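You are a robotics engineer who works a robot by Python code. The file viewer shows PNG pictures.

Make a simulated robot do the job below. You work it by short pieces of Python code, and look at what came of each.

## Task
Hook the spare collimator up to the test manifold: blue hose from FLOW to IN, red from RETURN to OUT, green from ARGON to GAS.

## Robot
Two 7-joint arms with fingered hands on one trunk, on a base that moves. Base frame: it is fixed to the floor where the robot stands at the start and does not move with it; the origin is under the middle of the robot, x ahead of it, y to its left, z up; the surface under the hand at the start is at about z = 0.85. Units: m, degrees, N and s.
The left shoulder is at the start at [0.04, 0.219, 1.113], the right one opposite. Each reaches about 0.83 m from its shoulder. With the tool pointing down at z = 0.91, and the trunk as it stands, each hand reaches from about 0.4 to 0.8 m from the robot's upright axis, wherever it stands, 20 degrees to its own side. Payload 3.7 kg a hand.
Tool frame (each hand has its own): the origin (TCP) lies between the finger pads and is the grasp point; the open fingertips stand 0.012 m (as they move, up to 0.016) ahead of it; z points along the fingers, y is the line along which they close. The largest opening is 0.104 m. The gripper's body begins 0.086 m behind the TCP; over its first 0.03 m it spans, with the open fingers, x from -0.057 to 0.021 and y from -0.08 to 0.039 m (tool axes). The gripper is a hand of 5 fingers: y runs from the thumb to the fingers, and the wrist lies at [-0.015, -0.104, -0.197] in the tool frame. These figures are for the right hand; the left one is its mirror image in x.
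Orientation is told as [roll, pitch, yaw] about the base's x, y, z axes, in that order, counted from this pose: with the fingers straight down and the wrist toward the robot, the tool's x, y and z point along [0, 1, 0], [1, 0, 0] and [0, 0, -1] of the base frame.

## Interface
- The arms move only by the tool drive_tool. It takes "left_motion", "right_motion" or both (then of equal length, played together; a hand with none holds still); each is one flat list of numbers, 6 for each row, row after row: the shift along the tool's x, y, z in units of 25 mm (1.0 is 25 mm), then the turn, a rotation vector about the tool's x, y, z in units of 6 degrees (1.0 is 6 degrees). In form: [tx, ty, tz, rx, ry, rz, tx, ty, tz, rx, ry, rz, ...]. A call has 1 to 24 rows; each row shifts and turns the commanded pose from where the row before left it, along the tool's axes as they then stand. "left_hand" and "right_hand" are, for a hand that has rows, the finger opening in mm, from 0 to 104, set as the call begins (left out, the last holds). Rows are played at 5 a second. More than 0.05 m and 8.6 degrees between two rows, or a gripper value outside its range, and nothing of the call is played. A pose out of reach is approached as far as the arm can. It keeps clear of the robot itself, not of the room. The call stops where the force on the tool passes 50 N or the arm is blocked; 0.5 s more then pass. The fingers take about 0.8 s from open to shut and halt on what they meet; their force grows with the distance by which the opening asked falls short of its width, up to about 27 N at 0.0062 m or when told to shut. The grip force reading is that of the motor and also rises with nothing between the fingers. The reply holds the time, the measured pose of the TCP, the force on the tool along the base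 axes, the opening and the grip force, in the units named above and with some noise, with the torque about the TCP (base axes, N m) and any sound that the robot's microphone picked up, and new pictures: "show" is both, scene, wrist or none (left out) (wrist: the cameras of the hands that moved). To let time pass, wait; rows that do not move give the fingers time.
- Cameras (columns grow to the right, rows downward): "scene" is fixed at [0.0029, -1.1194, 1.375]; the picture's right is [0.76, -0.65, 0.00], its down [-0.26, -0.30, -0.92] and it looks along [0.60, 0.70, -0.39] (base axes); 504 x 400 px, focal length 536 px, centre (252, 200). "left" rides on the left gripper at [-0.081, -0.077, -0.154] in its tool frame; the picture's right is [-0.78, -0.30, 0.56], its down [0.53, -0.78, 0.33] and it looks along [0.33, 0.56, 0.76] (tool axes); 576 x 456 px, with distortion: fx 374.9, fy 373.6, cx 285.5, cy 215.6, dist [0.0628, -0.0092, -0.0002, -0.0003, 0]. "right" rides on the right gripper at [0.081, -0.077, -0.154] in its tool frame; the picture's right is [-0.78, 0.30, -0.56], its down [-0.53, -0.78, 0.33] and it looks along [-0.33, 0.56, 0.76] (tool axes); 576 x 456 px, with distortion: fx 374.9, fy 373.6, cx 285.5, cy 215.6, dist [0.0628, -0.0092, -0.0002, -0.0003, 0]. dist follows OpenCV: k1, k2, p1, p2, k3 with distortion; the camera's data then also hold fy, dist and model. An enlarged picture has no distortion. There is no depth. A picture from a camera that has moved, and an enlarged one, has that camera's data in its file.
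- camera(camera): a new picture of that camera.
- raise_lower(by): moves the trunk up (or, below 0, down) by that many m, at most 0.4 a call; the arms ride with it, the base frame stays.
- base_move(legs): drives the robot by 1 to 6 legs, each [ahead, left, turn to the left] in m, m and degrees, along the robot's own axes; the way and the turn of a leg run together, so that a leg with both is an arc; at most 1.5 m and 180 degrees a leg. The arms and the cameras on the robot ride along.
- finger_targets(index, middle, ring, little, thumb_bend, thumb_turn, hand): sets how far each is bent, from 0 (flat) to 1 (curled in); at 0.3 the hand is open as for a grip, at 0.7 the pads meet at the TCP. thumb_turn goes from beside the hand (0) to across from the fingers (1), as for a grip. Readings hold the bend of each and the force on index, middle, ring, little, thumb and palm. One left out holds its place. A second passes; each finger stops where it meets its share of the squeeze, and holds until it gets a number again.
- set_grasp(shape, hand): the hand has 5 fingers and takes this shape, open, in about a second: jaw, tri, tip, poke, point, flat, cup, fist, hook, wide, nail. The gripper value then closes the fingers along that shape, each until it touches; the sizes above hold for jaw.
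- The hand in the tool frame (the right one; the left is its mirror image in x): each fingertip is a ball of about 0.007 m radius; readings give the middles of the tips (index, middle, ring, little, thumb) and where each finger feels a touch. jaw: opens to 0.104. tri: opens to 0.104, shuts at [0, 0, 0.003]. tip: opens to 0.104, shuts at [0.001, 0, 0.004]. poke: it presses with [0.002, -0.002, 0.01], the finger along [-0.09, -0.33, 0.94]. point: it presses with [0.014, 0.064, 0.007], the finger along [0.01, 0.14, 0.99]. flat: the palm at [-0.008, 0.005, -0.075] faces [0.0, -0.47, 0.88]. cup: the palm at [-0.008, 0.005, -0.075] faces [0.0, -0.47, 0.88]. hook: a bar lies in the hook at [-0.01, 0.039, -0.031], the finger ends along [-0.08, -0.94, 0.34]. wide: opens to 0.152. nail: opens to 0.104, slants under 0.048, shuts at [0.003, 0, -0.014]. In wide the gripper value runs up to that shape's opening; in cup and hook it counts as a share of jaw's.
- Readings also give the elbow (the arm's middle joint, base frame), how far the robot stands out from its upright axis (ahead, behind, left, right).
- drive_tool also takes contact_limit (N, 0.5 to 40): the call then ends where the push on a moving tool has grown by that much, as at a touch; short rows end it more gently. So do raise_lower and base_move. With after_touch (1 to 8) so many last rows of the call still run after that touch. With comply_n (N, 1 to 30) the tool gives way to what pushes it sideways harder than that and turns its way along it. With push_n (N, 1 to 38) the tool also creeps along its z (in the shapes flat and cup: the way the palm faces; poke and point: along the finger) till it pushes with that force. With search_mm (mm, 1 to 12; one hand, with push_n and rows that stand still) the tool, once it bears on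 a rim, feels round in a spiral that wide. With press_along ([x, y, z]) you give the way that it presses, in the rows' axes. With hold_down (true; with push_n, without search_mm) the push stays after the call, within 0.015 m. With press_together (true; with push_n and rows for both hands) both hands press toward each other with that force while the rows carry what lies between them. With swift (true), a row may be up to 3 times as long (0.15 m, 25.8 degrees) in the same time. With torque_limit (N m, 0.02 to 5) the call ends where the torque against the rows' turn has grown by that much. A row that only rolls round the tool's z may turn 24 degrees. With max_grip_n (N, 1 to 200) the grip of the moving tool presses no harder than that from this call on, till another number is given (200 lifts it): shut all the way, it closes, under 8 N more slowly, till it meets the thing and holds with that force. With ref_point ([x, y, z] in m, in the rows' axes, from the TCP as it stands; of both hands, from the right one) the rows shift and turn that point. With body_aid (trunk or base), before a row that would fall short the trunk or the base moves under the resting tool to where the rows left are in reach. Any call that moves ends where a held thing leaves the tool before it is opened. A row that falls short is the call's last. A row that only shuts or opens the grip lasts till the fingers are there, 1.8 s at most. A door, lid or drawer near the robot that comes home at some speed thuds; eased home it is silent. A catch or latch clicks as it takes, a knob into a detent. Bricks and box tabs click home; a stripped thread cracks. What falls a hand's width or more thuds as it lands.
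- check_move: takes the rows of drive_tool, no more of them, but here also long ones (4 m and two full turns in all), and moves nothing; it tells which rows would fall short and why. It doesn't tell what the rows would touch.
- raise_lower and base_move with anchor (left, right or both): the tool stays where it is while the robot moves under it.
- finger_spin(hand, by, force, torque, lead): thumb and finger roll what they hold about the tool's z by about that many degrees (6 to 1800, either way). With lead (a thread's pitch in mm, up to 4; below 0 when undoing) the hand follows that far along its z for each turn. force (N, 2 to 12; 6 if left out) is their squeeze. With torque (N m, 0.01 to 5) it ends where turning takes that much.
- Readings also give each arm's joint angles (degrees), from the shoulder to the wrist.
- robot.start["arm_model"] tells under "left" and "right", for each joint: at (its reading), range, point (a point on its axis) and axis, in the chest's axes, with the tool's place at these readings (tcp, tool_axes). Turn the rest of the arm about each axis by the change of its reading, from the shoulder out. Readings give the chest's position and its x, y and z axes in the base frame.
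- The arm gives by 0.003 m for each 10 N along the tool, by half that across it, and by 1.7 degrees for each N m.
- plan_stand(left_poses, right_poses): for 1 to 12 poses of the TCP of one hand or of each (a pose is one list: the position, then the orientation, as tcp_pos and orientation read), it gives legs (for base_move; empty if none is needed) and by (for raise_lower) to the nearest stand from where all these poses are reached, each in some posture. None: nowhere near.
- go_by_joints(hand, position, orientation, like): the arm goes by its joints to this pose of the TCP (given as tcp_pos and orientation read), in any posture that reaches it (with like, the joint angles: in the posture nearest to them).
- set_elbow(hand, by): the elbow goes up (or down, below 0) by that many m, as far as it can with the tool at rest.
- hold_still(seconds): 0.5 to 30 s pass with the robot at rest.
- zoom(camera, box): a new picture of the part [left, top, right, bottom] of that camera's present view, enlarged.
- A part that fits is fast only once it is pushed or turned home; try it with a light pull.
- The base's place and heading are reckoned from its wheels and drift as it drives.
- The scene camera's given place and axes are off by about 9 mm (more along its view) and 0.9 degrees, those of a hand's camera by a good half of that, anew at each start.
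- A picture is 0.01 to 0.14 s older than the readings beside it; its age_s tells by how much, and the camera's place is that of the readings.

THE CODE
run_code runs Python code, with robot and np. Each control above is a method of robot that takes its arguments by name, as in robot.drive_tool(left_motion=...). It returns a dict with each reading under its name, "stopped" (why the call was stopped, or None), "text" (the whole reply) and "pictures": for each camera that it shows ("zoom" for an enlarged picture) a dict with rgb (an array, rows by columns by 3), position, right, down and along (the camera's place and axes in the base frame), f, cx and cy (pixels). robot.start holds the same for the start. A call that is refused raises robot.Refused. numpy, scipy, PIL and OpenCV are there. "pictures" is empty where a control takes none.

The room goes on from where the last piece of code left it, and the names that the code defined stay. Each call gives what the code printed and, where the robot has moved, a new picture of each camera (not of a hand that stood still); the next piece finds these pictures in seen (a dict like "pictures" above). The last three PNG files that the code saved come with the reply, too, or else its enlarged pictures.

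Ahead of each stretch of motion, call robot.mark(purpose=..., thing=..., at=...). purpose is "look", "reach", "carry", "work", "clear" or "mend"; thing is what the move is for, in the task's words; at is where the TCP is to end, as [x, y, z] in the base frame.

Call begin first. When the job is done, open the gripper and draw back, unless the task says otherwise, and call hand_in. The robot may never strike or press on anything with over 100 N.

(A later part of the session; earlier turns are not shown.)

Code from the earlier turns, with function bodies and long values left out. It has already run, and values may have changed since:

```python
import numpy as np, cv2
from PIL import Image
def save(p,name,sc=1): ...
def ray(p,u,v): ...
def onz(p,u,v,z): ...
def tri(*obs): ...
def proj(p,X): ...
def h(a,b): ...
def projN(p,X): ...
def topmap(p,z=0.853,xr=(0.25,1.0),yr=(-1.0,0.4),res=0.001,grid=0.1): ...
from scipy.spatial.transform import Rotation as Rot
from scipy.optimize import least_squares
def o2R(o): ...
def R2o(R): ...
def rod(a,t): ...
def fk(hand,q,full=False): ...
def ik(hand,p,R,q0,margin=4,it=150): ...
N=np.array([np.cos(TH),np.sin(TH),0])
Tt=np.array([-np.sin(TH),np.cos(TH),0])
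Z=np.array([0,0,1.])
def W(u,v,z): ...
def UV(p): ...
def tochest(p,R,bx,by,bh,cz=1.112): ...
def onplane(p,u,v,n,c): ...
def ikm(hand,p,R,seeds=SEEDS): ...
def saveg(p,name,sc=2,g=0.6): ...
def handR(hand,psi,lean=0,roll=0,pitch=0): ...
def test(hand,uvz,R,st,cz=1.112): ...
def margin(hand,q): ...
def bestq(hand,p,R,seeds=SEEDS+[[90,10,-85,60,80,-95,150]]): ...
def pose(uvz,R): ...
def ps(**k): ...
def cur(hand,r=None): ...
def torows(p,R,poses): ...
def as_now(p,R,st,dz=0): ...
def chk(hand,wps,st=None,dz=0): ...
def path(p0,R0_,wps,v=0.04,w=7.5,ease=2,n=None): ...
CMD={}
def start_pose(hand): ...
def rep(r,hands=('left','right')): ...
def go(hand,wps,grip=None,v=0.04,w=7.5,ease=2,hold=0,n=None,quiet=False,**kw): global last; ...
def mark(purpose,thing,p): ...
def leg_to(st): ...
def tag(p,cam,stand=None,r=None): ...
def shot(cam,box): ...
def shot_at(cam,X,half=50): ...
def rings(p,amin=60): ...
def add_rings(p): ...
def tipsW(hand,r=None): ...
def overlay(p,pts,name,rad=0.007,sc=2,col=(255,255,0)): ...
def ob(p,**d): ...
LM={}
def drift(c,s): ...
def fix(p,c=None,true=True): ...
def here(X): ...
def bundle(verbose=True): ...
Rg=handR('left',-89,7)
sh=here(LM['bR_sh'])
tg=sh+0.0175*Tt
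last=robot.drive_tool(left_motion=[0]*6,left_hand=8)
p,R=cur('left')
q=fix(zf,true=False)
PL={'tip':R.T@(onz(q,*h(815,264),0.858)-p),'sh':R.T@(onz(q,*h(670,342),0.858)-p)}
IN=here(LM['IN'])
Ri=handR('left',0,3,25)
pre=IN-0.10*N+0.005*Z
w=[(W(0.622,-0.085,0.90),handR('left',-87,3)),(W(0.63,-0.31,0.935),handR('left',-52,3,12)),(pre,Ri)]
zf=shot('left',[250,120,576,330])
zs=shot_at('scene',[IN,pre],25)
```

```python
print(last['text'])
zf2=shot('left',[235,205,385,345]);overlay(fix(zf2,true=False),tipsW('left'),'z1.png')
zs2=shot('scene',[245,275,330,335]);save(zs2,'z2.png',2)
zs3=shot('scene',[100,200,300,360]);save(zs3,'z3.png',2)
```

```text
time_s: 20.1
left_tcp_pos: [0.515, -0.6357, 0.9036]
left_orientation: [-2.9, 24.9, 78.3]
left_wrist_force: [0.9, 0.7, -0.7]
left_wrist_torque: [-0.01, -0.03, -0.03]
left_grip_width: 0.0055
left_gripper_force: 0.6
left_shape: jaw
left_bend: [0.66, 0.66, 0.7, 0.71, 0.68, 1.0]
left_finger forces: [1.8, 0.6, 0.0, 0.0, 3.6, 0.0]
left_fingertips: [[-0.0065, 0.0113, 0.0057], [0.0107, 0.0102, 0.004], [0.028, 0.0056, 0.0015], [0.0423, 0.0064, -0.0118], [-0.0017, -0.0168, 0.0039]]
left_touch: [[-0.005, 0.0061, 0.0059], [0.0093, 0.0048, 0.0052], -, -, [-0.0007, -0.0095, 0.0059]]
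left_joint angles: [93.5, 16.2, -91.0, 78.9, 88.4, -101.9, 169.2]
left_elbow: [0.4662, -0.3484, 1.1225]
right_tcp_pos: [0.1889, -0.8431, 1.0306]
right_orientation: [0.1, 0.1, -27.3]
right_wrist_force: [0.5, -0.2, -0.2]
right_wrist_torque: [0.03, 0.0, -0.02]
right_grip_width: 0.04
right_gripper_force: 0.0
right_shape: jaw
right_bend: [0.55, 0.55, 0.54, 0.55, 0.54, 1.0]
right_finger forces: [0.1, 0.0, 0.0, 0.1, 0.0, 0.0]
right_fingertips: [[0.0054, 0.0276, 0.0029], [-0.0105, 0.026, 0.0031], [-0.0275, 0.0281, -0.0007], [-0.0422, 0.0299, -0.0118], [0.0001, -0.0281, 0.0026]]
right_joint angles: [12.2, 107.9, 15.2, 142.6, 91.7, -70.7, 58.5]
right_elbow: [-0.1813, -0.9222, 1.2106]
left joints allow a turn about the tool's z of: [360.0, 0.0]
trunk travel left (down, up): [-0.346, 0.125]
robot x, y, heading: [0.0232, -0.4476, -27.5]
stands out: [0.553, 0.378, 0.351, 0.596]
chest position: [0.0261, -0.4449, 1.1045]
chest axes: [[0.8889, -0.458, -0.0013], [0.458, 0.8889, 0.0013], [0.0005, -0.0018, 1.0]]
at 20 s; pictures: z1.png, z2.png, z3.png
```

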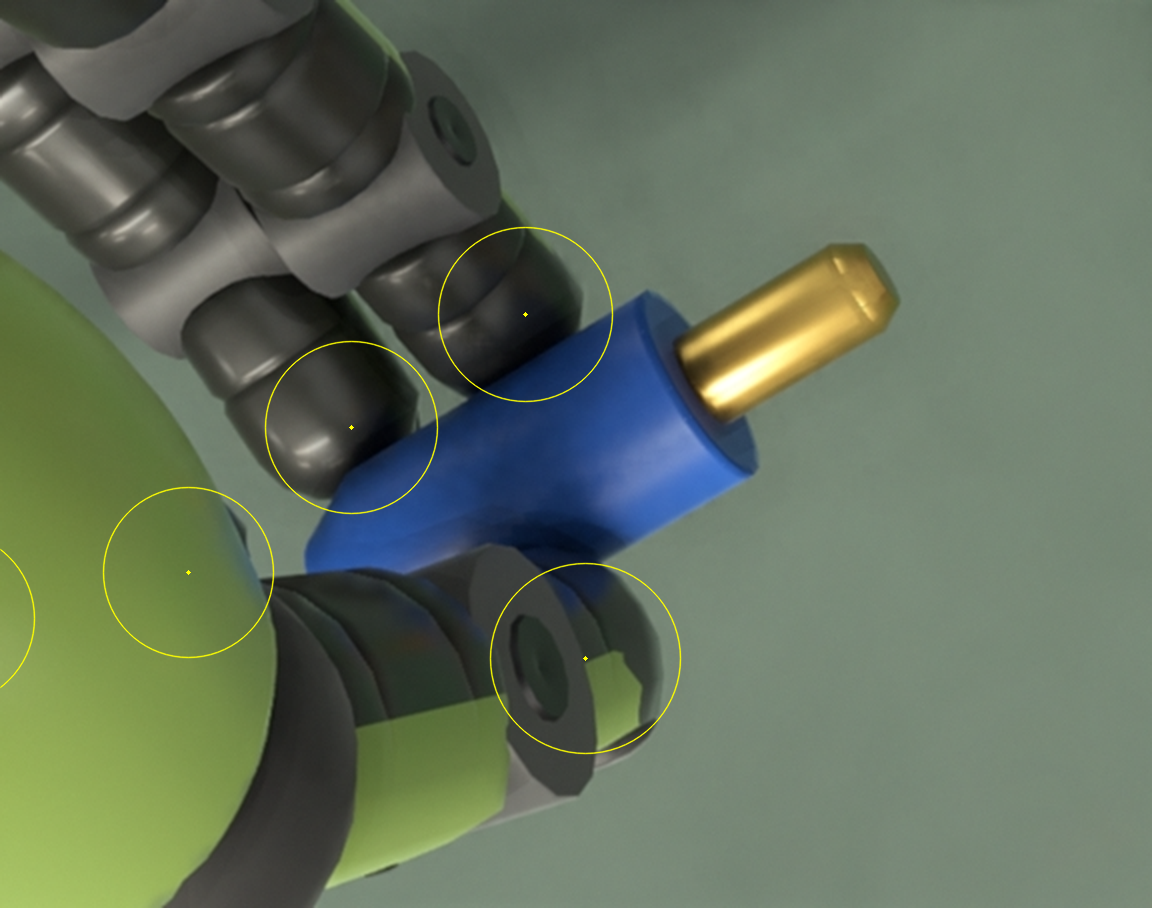

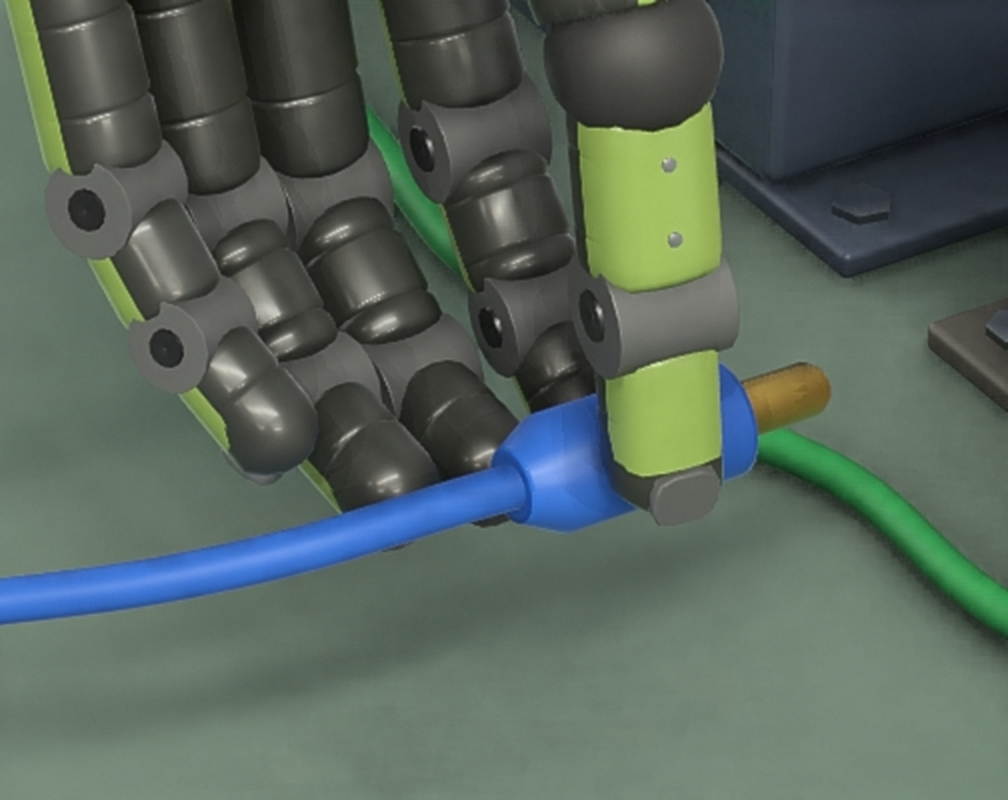

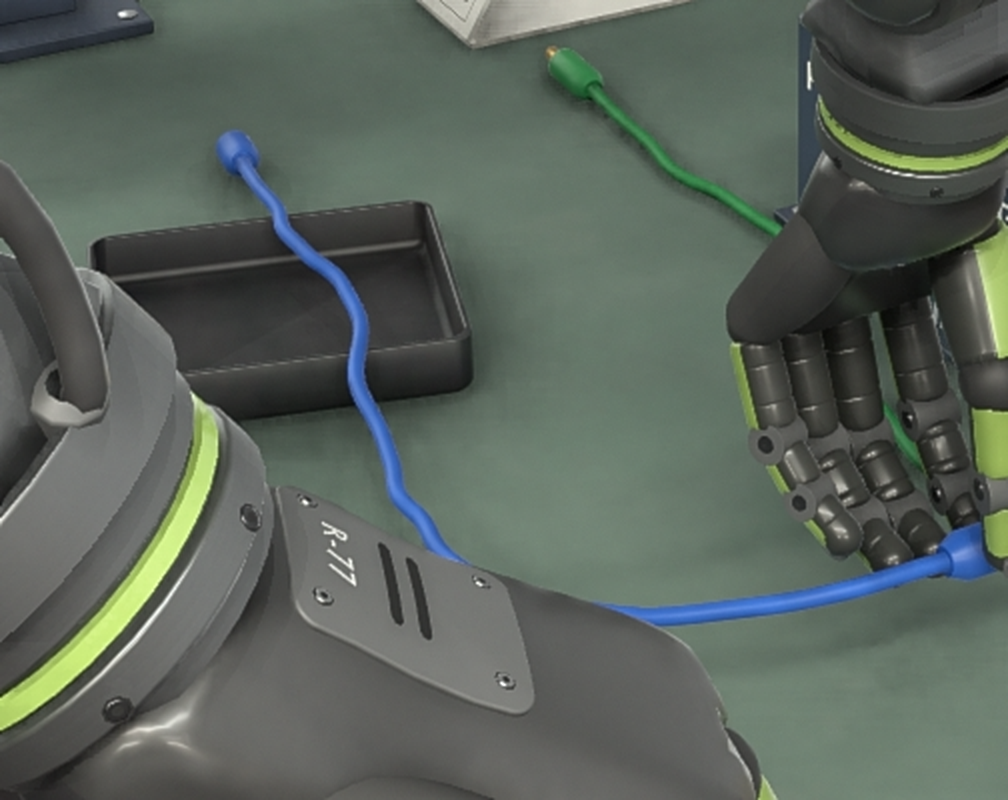

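```python
add_rings(zf);add_rings(zs)
def plug_overlay(p,tip,ax,name=None,sc=2,im=None):
    if im is None:im=np.array(Image.fromarray(p['rgb']).resize((p['rgb'].shape[1]*sc,p['rgb'].shape[0]*sc),Image.LANCZOS))
    e1=np.cross(ax,Z);e1/=np.linalg.norm(e1);e2=np.cross(ax,e1);t=np.linspace(0,2*np.pi,40)
    for s,r in ((0,.0024),(.0018,.0035),(.0158,.0035),(.0158,.008),(.0455,.008),(.0505,.0048)):
        uv=np.array([proj(p,tip-s*ax+r*(np.cos(a)*e1+np.sin(a)*e2)) for a in t])*sc+(sc-1)/2
        cv2.polylines(im,[(uv*16).astype('i4')],True,(255,0,255),1,cv2.LINE_AA,4)
    if name:Image.fromarray(im).save(name)
    return im
def fitplug(obs,tip0,ax0,zc=None):
    """obs: (picture, distance from the tip, u, v in 2x pixels)"""
    e1=np.cross(ax0,Z);e1/=np.linalg.norm(e1);e2=np.cross(ax0,e1)
    def un(x):
        a=ax0+x[3]*e1+x[4]*e2;return x[:3],a/np.linalg.norm(a)
    def res(x):
        t,a=un(x);r=[]
        for p,s,u,v in obs:
            X=t-s*a;r+=list((proj(p,X)-h(u,v))*((X-p['position'])@p['along'])/p['f']/0.0003)
        if zc is not None:r+=[(t[2]-zc)/0.0004,((t-0.045*a)[2]-zc)/0.0004]
        return np.r_[r,x[3:]/0.3,(t-tip0)/0.05]
    s=least_squares(res,np.r_[tip0,0,0],x_scale=[.001]*3+[.02]*2);print('res',s.fun.round(1))
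    return un(s.x)
def say(tip,ax,hand=None):
    a=UV(ax);print('tip',UV(tip),'heading %.1f pitch %.1f'%(np.degrees(np.arctan2(a[1],a[0])),np.degrees(np.arcsin(a[2]))))
    if hand:
        p,R=cur(hand);print('  in tool',(R.T@(tip-p)*1000).round(1),(R.T@ax).round(3))
bundle()
a,b=fix(zf2,true=False),fix(zs2,true=False)
p,R=cur('left')
tip,ax=fitplug([(a,0,882,279),(a,.0158,702,384),(b,0,818,388),(b,.0505,512,490)],p+R@PL['tip'],N)
say(tip,ax,'left');plug_overlay(a,tip,ax,'z1.png');plug_overlay(b,tip,ax,'z2.png');print(UV(here(LM['IN'])))
```

```text
left IN 414.5 119.3 18.9 98.4 off 0.0144 [ 0.728  -0.5139  0.9672]
scene GAS 469.2 277.1 43.4 75.7 off 0.0080 [ 0.728  -0.5683  0.8914]
scene IN 349.2 186.2 39.5 70.7 off 0.0079 [ 0.728  -0.508   0.8904]
  res left 1 gR_tip [-0.6  1.2]
cost 13.8598142418737 158 plug z 0.8583589515844311
left [-3.5  5.2  1.3] [0.13 0.03 0.28]
right [ 2.  -0.7 -4.6] [ 0.25 -0.29 -0.12]
scene [ 1.6 -5.6 -9.8] [0.27 0.23 0.47]
1 [-3.3  0.3  3.3] []
ARGON [ 0.7335 -0.3851  0.9006]
FLOW [ 0.7335 -0.265   0.9005]
GAS [ 0.7337 -0.5742  0.9003]
IN [ 0.7336 -0.5142  0.9003]
OUT [ 0.7337 -0.6341  0.9003]
RETURN [ 0.7335 -0.325   0.9006]
bR_rear [ 0.6192 -0.0485  0.8584]
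bR_sh [ 0.6199 -0.0836  0.8583]
bR_tip [ 0.6199 -0.0991  0.8584]
boltB [ 0.816  -0.2204  0.8547]
boltF [ 0.7448 -0.2199  0.8557]
gL_rear [ 0.7175 -0.0685  0.8583]
gL_tip [ 0.7192 -0.0183  0.8583]
gR_sh [ 0.7017 -0.6133  0.8584]
gR_tip [ 0.701  -0.6276  0.8585]
rL_rear [ 0.8542 -0.0841  0.8584]
rL_tip [ 0.8551 -0.034   0.8584]
res [ 0.5 -0.8  1.5  1.2 -1.1 -0.4 -0.9 -0.1 -0.2  0.2  0.  -0.1 -0. ]
tip [ 0.67   -0.5184  0.8991] heading 2.9 pitch -2.8
  in tool [-33.8  -1.6   7.4] [-0.995  0.061  0.076]
[ 0.7336 -0.5142  0.9003]
at 20 s; pictures: z1.png, z2.png
```

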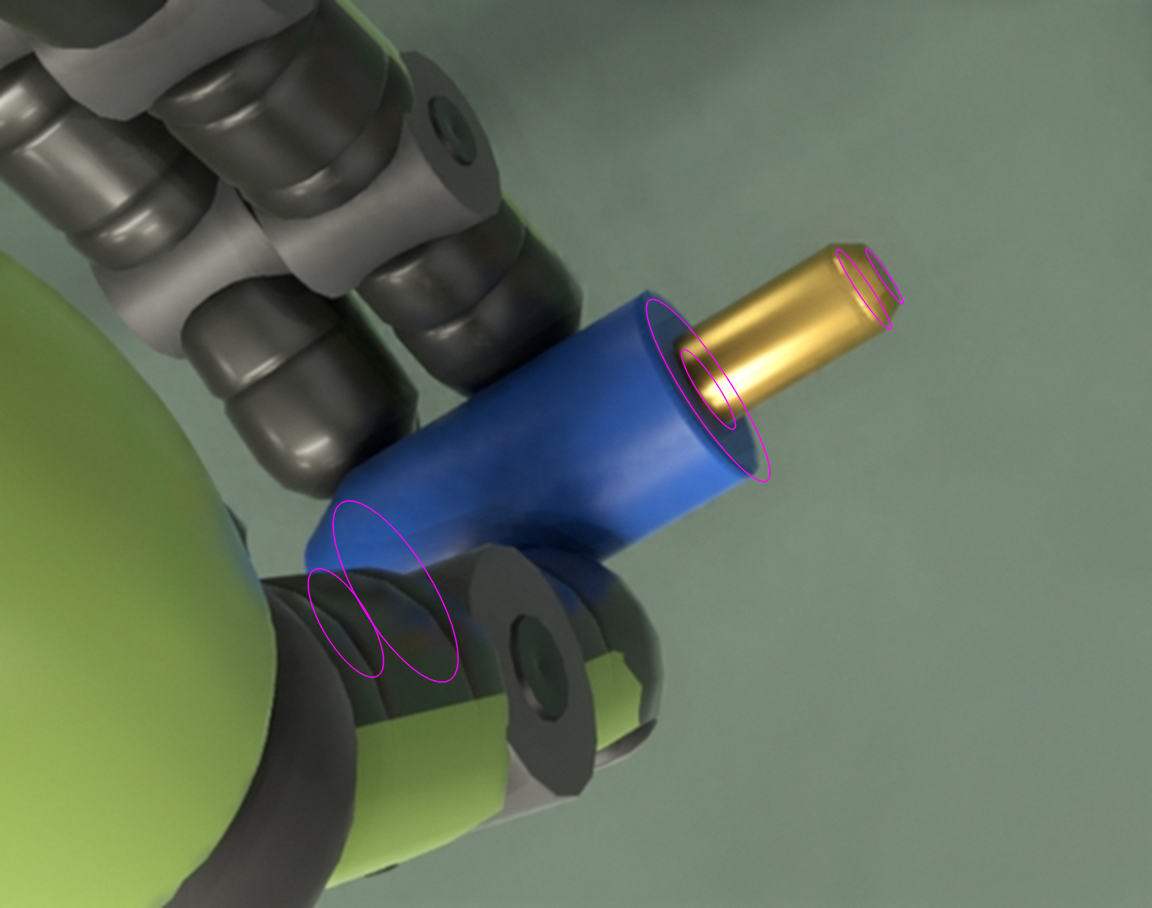

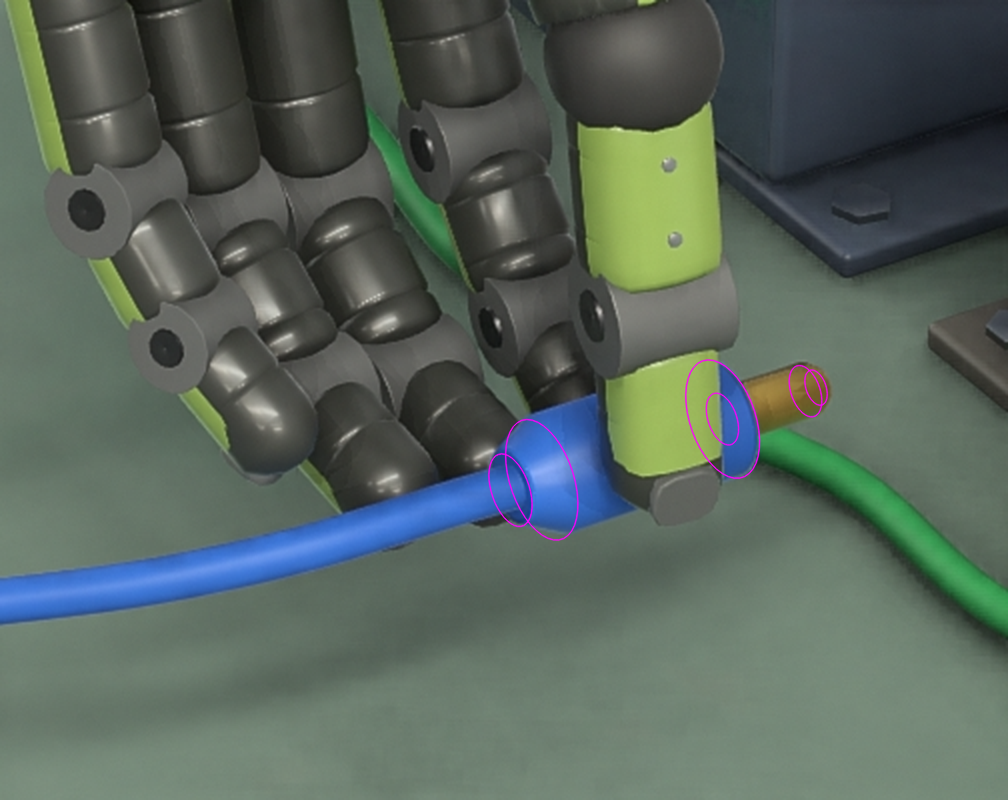

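```python
from scipy.ndimage import map_coordinates
DIM=dict(pin=0.016,rp=0.0035,rb=0.0079,cyl=0.0295,rear=0.035)
def colness(p,col):
    a=cv2.GaussianBlur(p['rgb'].astype('f4'),(0,0),0.7);r,g,b=a[...,0],a[...,1],a[...,2];s=r+g+b+25
    return {'blue':(b-r)/s/0.30,'red':(r-g)/s/0.40,'green':((g-r)/s-0.05)/0.22,'gold':((r-b)/s+0.02)/0.26}[col]
def outline(p,tip,ax,D=DIM):
    """silhouette samples: 3D point, outward normal in 3D, class"""
    out=[];c=p['position']
    d=c-(tip-0.025*ax);d-=ax*(d@ax);L=np.linalg.norm(d);d/=L;e=np.cross(ax,d)
    for s0,s1,r,k,n in ((0.003,D['pin']-0.002,D['rp'],'pin',7),(D['pin']+0.001,D['pin']+D['cyl']-0.001,D['rb'],'body',14)):
        for sg in (1,-1):
            nn=sg*e*np.sqrt(1-(r/L)**2)+d*r/L
            out+=[(tip-s*ax+r*nn,nn,k) for s in np.linspace(s0,s1,n)]
    for a in np.radians(np.arange(0,360,15)):
        nn=np.cos(a)*d+np.sin(a)*e
        for s,r,k,sg in ((0,0.0024,'pin',1),(D['pin'],D['rb'],'body',1),(D['pin']+D['rear'],0.0048,'body',-1)):
            X=tip-s*ax+r*nn;v=c-X
            if (v@ax*sg)*(v@nn)<0 and (sg==1 or abs(np.sin(a))>0.8):out.append((X,nn*abs(v@ax)/np.linalg.norm(v)+sg*ax*abs(v@nn)/np.linalg.norm(v),k))
    return out
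def refine(pics,tip,ax,col,zc=None,prior=None,names=(),iters=4,D=DIM):
    C=[{'pin':colness(p,'gold'),'body':colness(p,col)} for p in pics]
    for it in range(iters):
        M=[];rng=(0.0022,0.0014,0.001,0.0008)[min(it,3)]
        for p,c in zip(pics,C):
            for X,nn,k in outline(p,tip,ax,D):
                u=proj(p,X);n2=proj(p,X+1e-4*nn)-u;n2/=np.linalg.norm(n2);ppm=p['f']/((X-p['position'])@p['along'])
                t=np.linspace(-rng-0.0005,rng+0.0005,41);uv=u+np.outer(t*ppm,n2)
                if uv.min()<0 or uv[:,0].max()>c[k].shape[1]-1 or uv[:,1].max()>c[k].shape[0]-1:continue
                f=map_coordinates(c[k],uv[:,::-1].T,order=1);hi,lo=f[:6].mean(),f[-6:].mean()
                if hi<0.45 or hi-lo<0.35:continue
                i=np.argmax(f<(hi+lo)/2);t0=t[i-1]+(t[i]-t[i-1])*(f[i-1]-(hi+lo)/2)/max(f[i-1]-f[i],1e-6)
                M.append((p,X-tip,u+t0*ppm*n2,n2,ppm))
        e1=np.cross(ax,Z);e1/=np.linalg.norm(e1);e2=np.cross(ax,e1)
        def res(x):
            Rr=Rot.from_rotvec(x[3]*e1+x[4]*e2).as_matrix()
            r=[(proj(p,tip+x[:3]+Rr@dX)-u)@n2/ppm/0.0002 for p,dX,u,n2,ppm in M]
            if zc is not None:r+=[((tip+x[:3])[2]-zc)/0.00005,((tip+x[:3]-0.045*Rr@ax)[2]-zc)/0.00005]
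            return np.r_[r,x[:3]/0.003,x[3:]/0.1]
        s=least_squares(res,np.zeros(5),x_scale=[.001]*3+[.02]*2,loss='cauchy' if it else 'soft_l1')
        tip=tip+s.x[:3];ax=Rot.from_rotvec(s.x[3]*e1+s.x[4]*e2).apply(ax)
    print('edges',[sum(m[0] is p for m in M) for p in pics],'median res mm %.2f'%(np.median(abs(s.fun))*0.2))
    for p,n in zip(pics,names):
        im=plug_overlay(p,tip,ax)
        for m in M:
            if m[0] is p:cv2.circle(im,tuple(int(round(a*2+.5)) for a in m[2]),2,(255,255,0),-1)
        Image.fromarray(im).save(n)
    return tip,ax
tip,ax=refine([a,b],tip,ax,'blue',names=('z1.png','z2.png'));say(tip,ax,'left')
```

```text
edges [58, 40] median res mm 0.14
tip [ 0.6698 -0.5182  0.8993] heading 0.7 pitch -1.5
  in tool [-33.5  -1.5   7.1] [-0.997  0.017  0.071]
at 20 s; pictures: z1.png, z2.png
```

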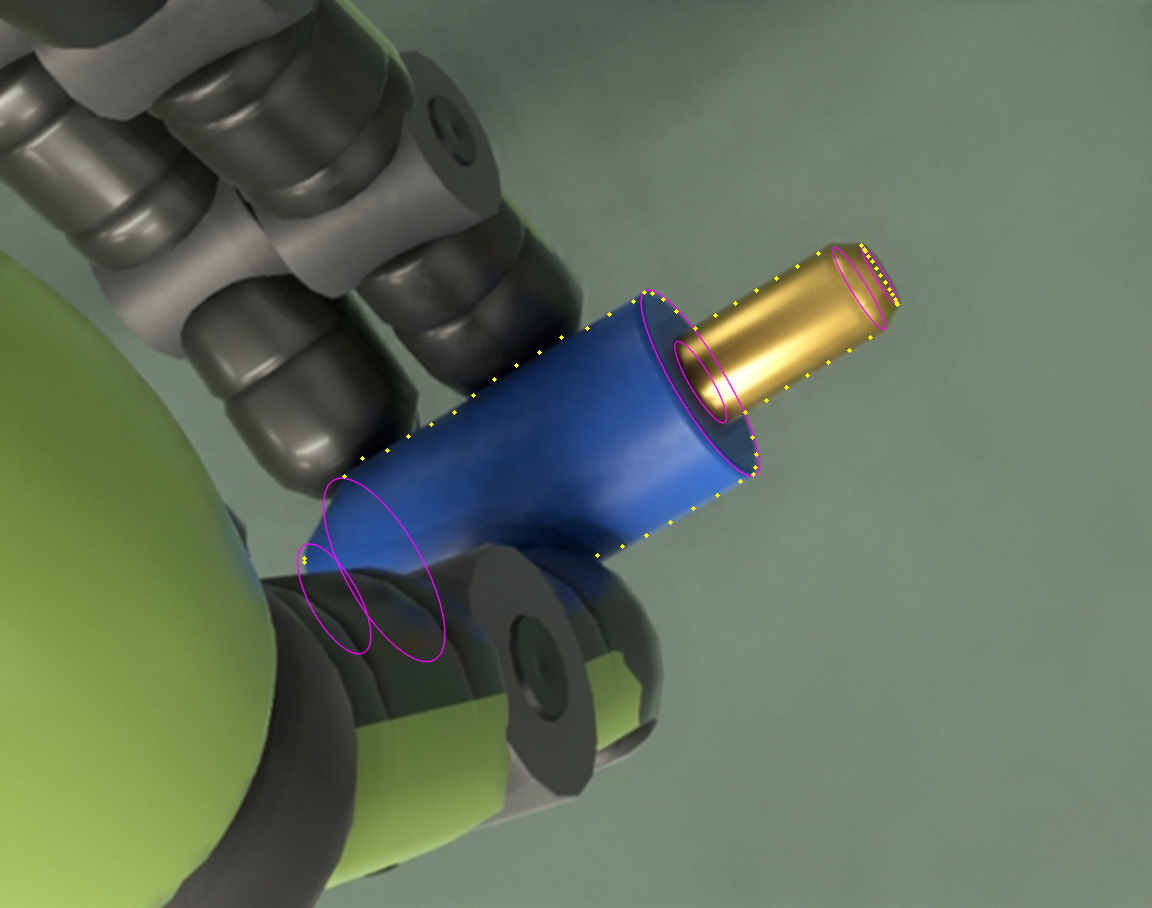

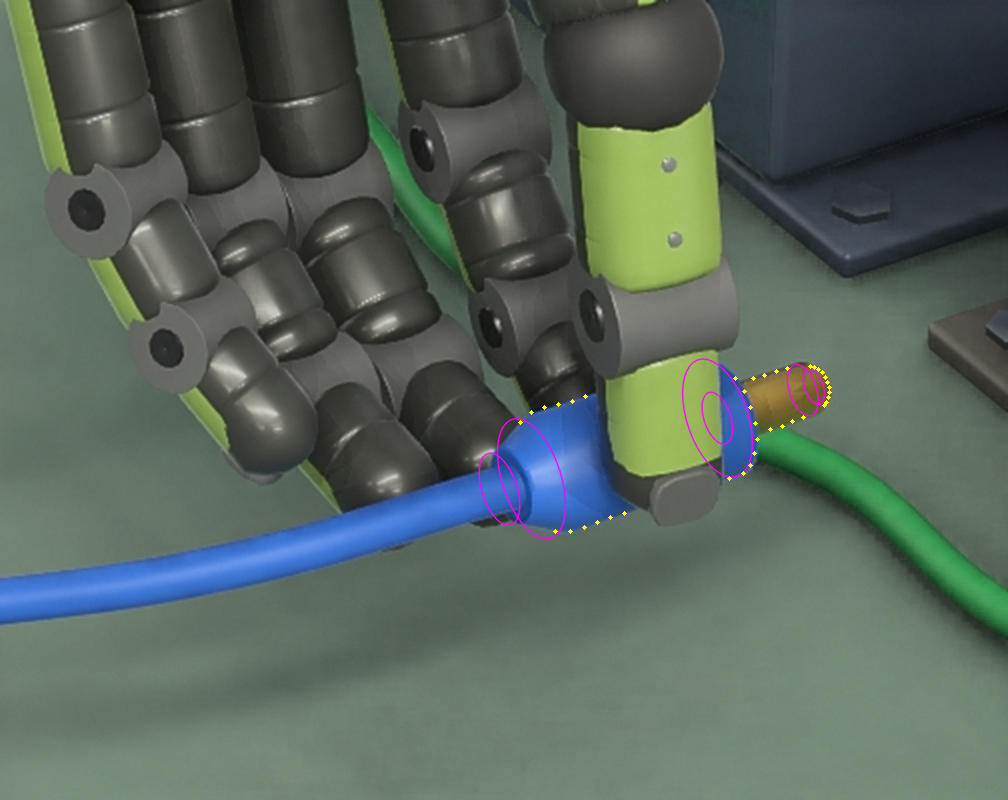

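```python
DIM.update(cyl=0.028,rear=0.034)
HELD={}
def sethold(hand,tip,ax):
    p,R=cur(hand);HELD[hand]=(R.T@(tip-p),R.T@ax)
def held(hand):
    p,R=cur(hand);return p+R@HELD[hand][0],R@HELD[hand][1]
def aim(hand,X,Rref=None,axis=None):
    axis=N if axis is None else axis
    R=cur(hand)[1] if Rref is None else Rref;a=R@HELD[hand][1];c=np.cross(a,axis);s=np.linalg.norm(c)
    if s>1e-9:R=rod(c/s,np.arctan2(s,a@axis))@R
    return X-R@HELD[hand][0],R
def measure(hand,col,sock=None,names=('z1.png','z2.png'),scene=True):
    tip,ax=held(hand);pts=[tip+0.012*ax,tip-0.05*ax]
    ps_=[fix(shot_at(hand,pts,28),true=False)]
    if scene:ps_.append(fix(shot_at('scene',pts,18),true=False))
    tip,ax=refine(ps_,tip,ax,col,names=names);sethold(hand,tip,ax);say(tip,ax,hand)
    if sock:print('  tip - socket (u,v,z mm)',(UV(tip-here(LM[sock]))*1000).round(1))
    return ps_
sethold('left',tip,ax);IN=here(LM['IN'])
go('left',[aim('left',IN-0.007*N)],grip=0,v=0.018,hold=2);print(last['left_fingertips'],last['left_bend'])
ps_=measure('left','blue','IN')
```

```text
t 21.9 stopped None
left uvz [ 0.695  -0.5072  0.9035] ori [-4.5, 25.0, 77.2] F(uvz) [-0.5  1.4 -0.2] grip 0.0044 27.3 
   q [93.2, 13.6, -91.4, 65.0, 84.8, -100.1, 157.4] elbow [ 0.5315 -0.2584  1.1216] ff [15.2, 8.7, 0.0, 0.1, 26.4, 0.0]
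   left_mean force [-0.05, 0.78, -0.34]
   left_touch [[-0.0079, 0.0081, 0.0047], [0.0088, 0.0083, 0.0052], None, None, [-0.0012, -0.0073, 0.0045]]
   right_mean force [-0.11, 0.28, -0.06]
   left joints allow a turn about the tool's z of [360.0, -30.0]
   rows 8 err mm [ 2.3  3.2 -0.2] deg [-0.1  0.1  0.3]
[[-0.0095, 0.0112, 0.005], [0.0107, 0.0102, 0.004], [0.028, 0.0056, 0.0015], [0.0423, 0.0064, -0.0118], [0.0, -0.0117, 0.0033]] [0.66, 0.67, 0.7, 0.71, 0.67, 1.0]
edges [40, 53] median res mm 0.07
tip [ 0.7308 -0.5136  0.9006] heading -6.4 pitch 4.2
  in tool [-35.3  -4.1   8. ] [-0.992 -0.118  0.053]
  tip - socket (u,v,z mm) [-2.8  0.6  0.2]
at 22 s; pictures: scene, left, z1.png, z2.png
```

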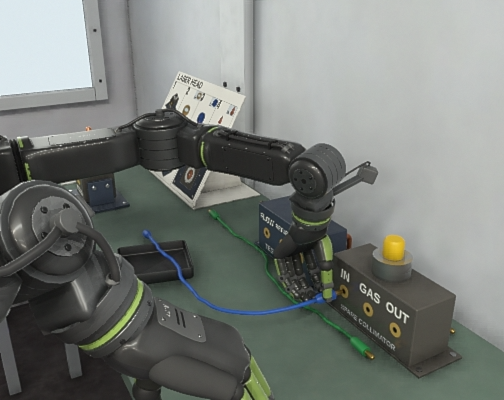

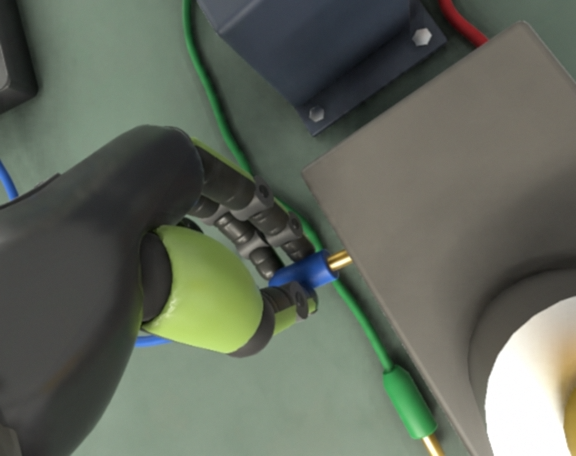

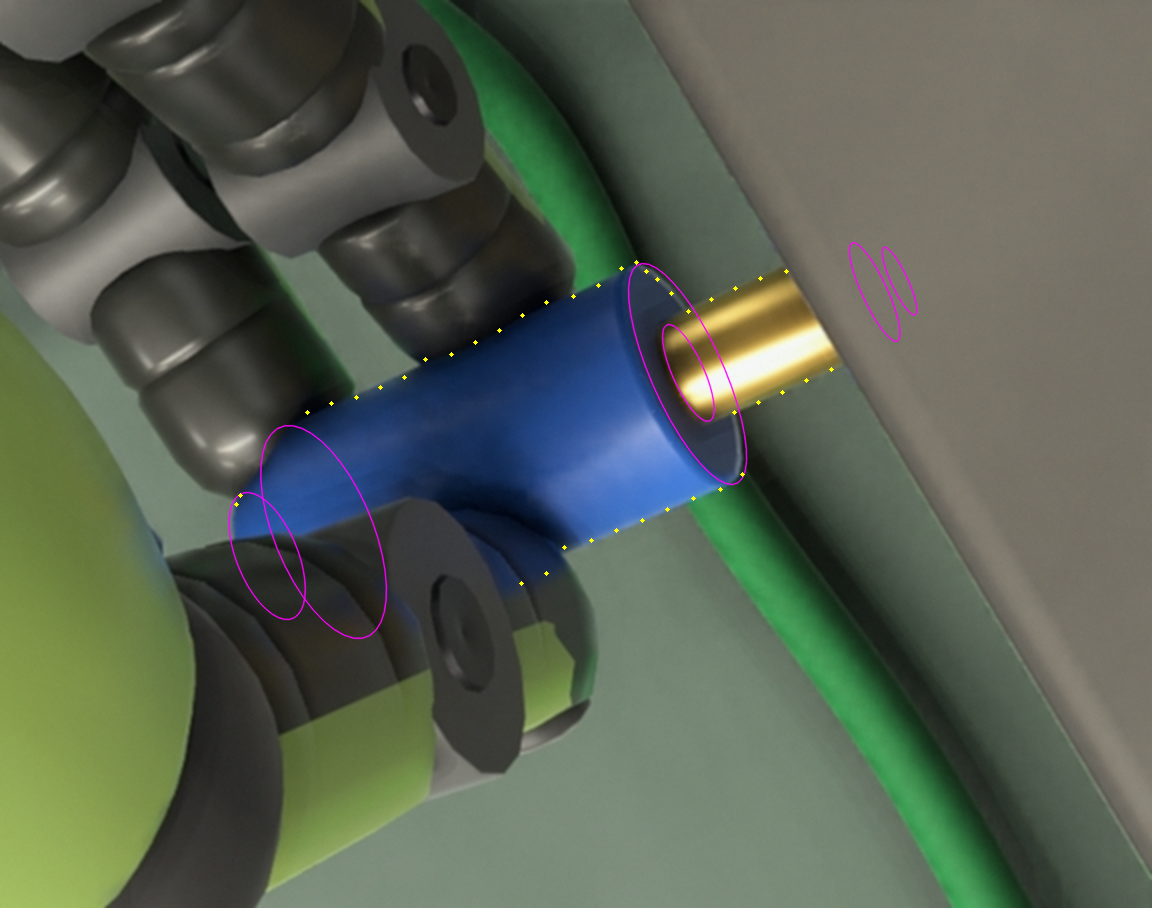

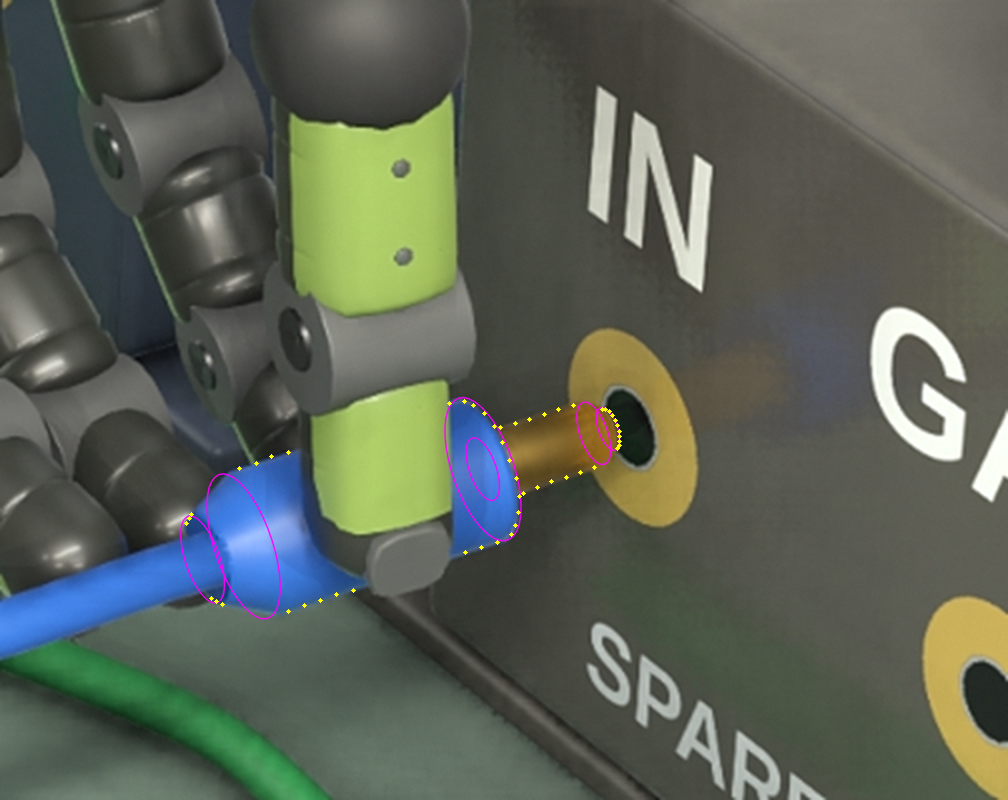

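```python
def fine(hand,wps,**k):
    CMD.pop(hand,None);return go(hand,wps,**k)
fine('left',[aim('left',IN-0.003*N)],n=3,ease=0,hold=1)
ps_=measure('left','blue','IN')
```

```text
t 23.0 stopped None
left uvz [ 0.6929 -0.5129  0.9066] ori [0.0, 24.7, 85.3] F(uvz) [-0.9  0.3 -0.5] grip 0.0044 27.5 
   q [92.8, 10.3, -90.0, 57.6, 87.8, -103.3, 159.4] elbow [ 0.5298 -0.2737  1.12  ] ff [15.2, 8.6, 0.1, 0.1, 26.5, 0.0]
   left_touch [[-0.0081, 0.0069, 0.0045], [0.0086, 0.0078, 0.0057], None, None, [-0.0006, -0.0079, 0.0039]]
   left joints allow a turn about the tool's z of [270.0, -30.0]
   rows 4 err mm [-1.8 -1.2  0.7] deg [ 0.  -0.1 -0.1]
edges [31, 49] median res mm 0.07
tip [ 0.7296 -0.5156  0.901 ] heading -0.2 pitch 0.2
  in tool [-36.1  -4.2   8.2] [-0.991 -0.12   0.051]
  tip - socket (u,v,z mm) [-4.  -1.3  0.6]
at 23 s; pictures: scene, left, z1.png, z2.png
```

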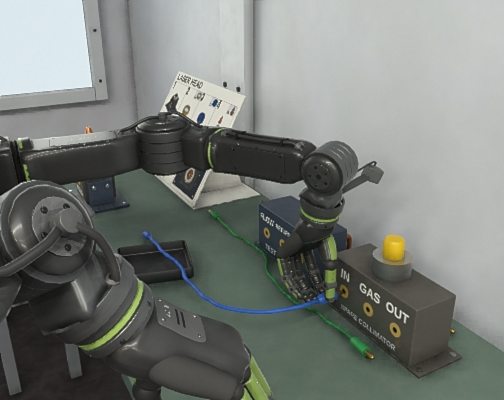

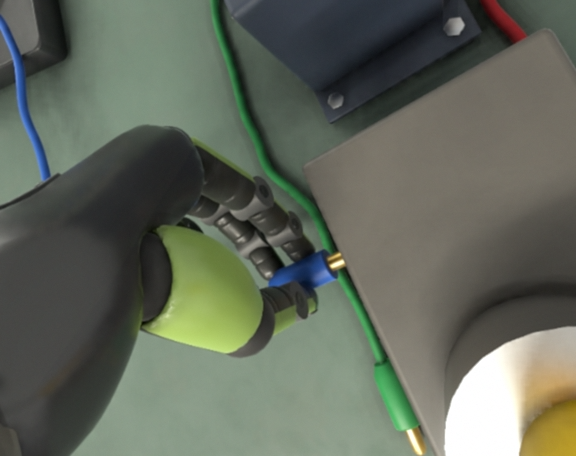

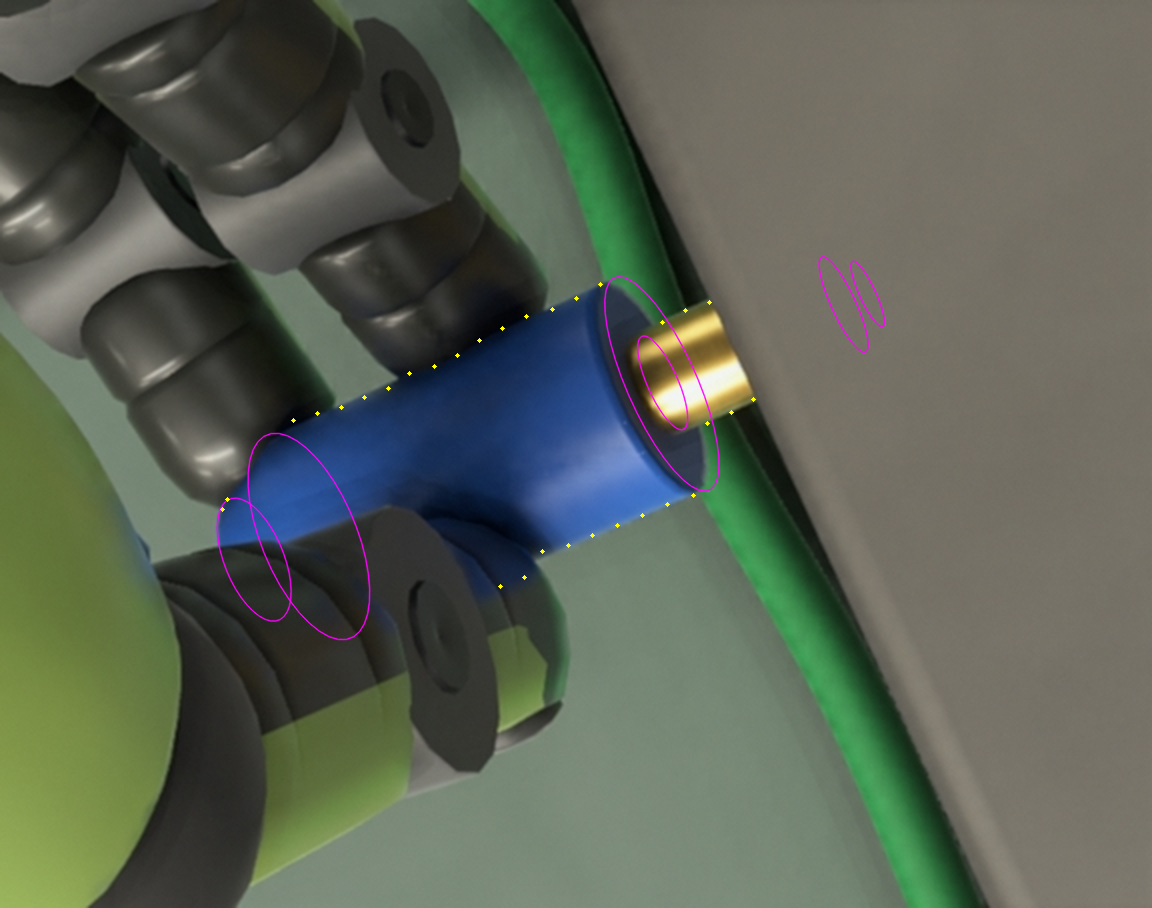

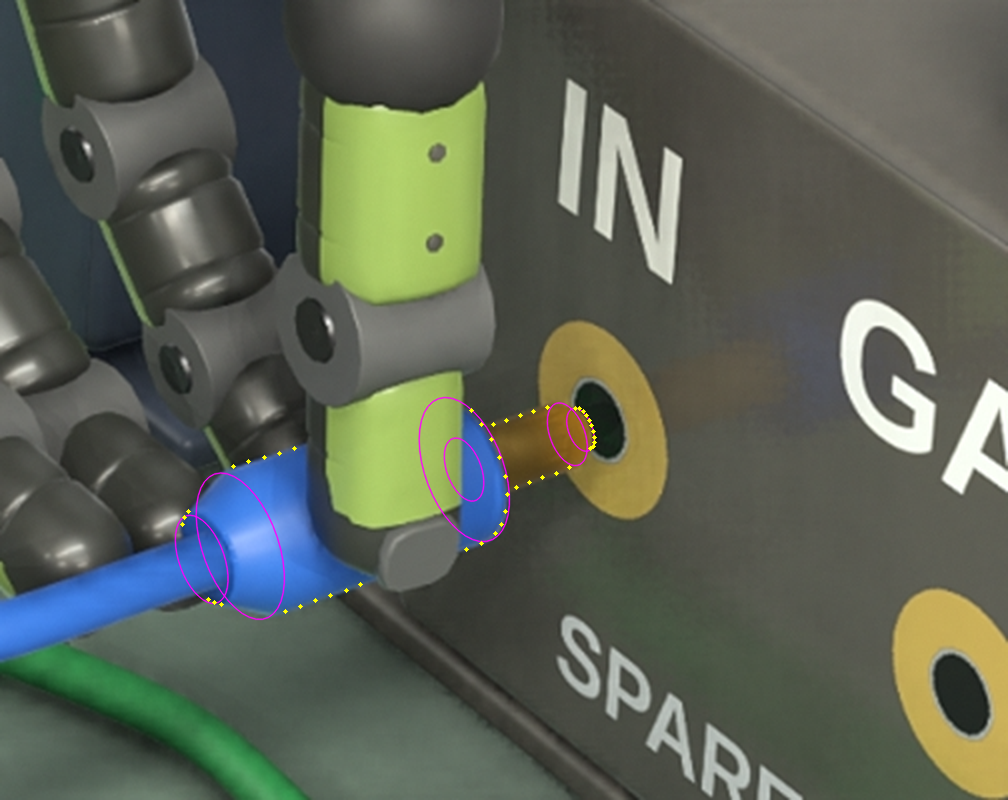

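```python
def push_in(hand,sock,depth,limit,step=0.003,lead=True):
    global last
    X=here(LM[sock]);p,R=cur(hand);tip,ax=held(hand);d0=(tip-X)@N
    lat=(X-tip)-((X-tip)@N)*N if lead else np.zeros(3)
    n=max(2,int(np.ceil((depth-d0)/step)))
    pl=([(p+lat+0.001*N,R)] if lead else [])+[(p+lat+(depth-d0)*(i+1)/n*N,R) for i in range(n)]
    last=robot.drive_tool(**{hand+'_motion':torows(p,R,pl)},contact_limit=limit);CMD.pop(hand,None)
    rep(last,(hand,));print('  tip - socket by the hand (mm)',(UV(held(hand)[0]-X)*1000).round(1))
mark('work','blue hose plug, pushed into IN',cur('left')[0]+0.020*N)
push_in('left','IN',0.018,10)
zs=shot_at('scene',[IN+0.01*N,IN-0.05*N],18);save(zs,'z2.png',2)
```

```text
t 25.7 stopped stopped in row 9 (left hand): the force on the tool changed by as much as was asked; the commanded pose now lies on the row's line, as far along as the tool got
left uvz [ 0.7116 -0.5123  0.9049] ori [0.1, 24.7, 85.2] F(uvz) [-4.5 -0.3 -0.5] grip 0.004 26.9 
   q [92.6, 8.3, -90.1, 51.0, 86.6, -102.9, 154.4] elbow [ 0.5266 -0.2873  1.1203] ff [14.1, 9.7, 0.1, 0.1, 26.9, 0.1]
   left_touch [[-0.0075, 0.0061, 0.0048], [0.0089, 0.008, 0.0048], None, None, [-0.0004, -0.0079, 0.0041]]
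   left joints allow a turn about the tool's z of [140.0, -30.0]
   stopped in row 9 (left hand) the force on the tool changed by as much as was asked; the commanded pose now lies on the row's line, as far along as the tool got
  tip - socket by the hand (mm) [14.6 -0.7 -1.1]
at 26 s; pictures: scene, left, z2.png
```

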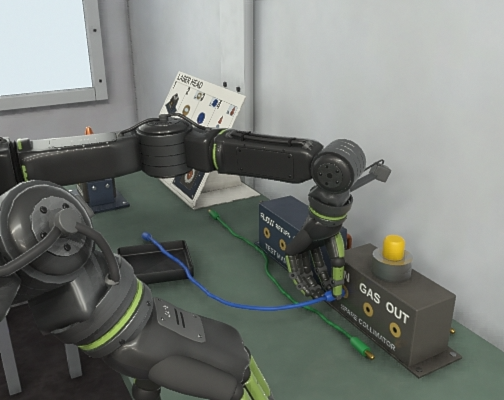

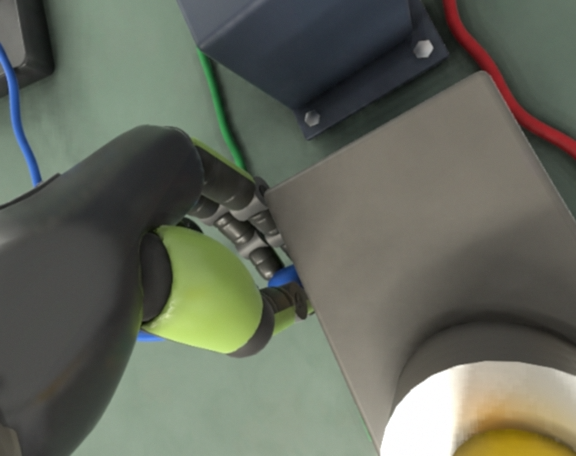

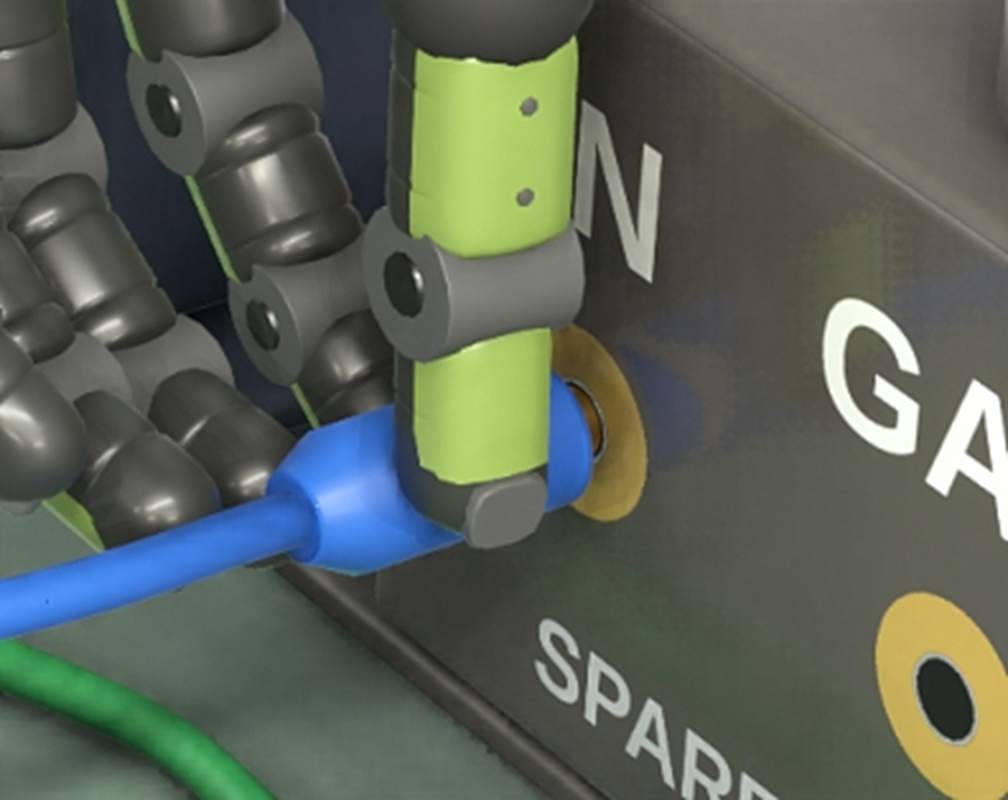

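```python
def depth_fit(p,sock,col,d0,name='z2.png'):
    q=fix(p,true=False);X=here(LM[sock]);c=colness(q,col);best=[]
    for d in np.arange(0.002,0.0185,0.0002):
        sc=[]
        for Y,nn,k in outline(q,X+d*N,N):
            if k!='body':continue
            u=proj(q,Y);n2=proj(q,Y+1e-4*nn)-u;n2/=np.linalg.norm(n2);ppm=q['f']/((Y-q['position'])@q['along'])
            f=map_coordinates(c,(u+np.outer([-0.0005*ppm,0.0005*ppm],n2))[:,::-1].T,order=1);sc.append(np.clip(f[0]-f[1],0,1))
        best.append((np.mean(sc),d))
    d=max(best)[1];plug_overlay(q,X+d*N,N,name);print('depth mm %.1f'%(d*1000),'score %.2f'%max(best)[0]);return d
depth_fit(zs,'IN','blue',0.01);print(last['left_fingertips'],last['text'][-200:])
```

```text
depth mm 11.4 score 0.62
[[-0.0095, 0.0103, 0.0053], [0.011, 0.0123, 0.0041], [0.028, 0.0056, 0.0015], [0.0423, 0.0064, -0.0118], [0.0, -0.0117, 0.0033]] 8889, 0.0017], [-0.0003, -0.0017, 1.0]]
stopped in row 9 (left hand): the force on the tool changed by as much as was asked; the commanded pose now lies on the row's line, as far along as the tool got
at 26 s; pictures: z2.png
```

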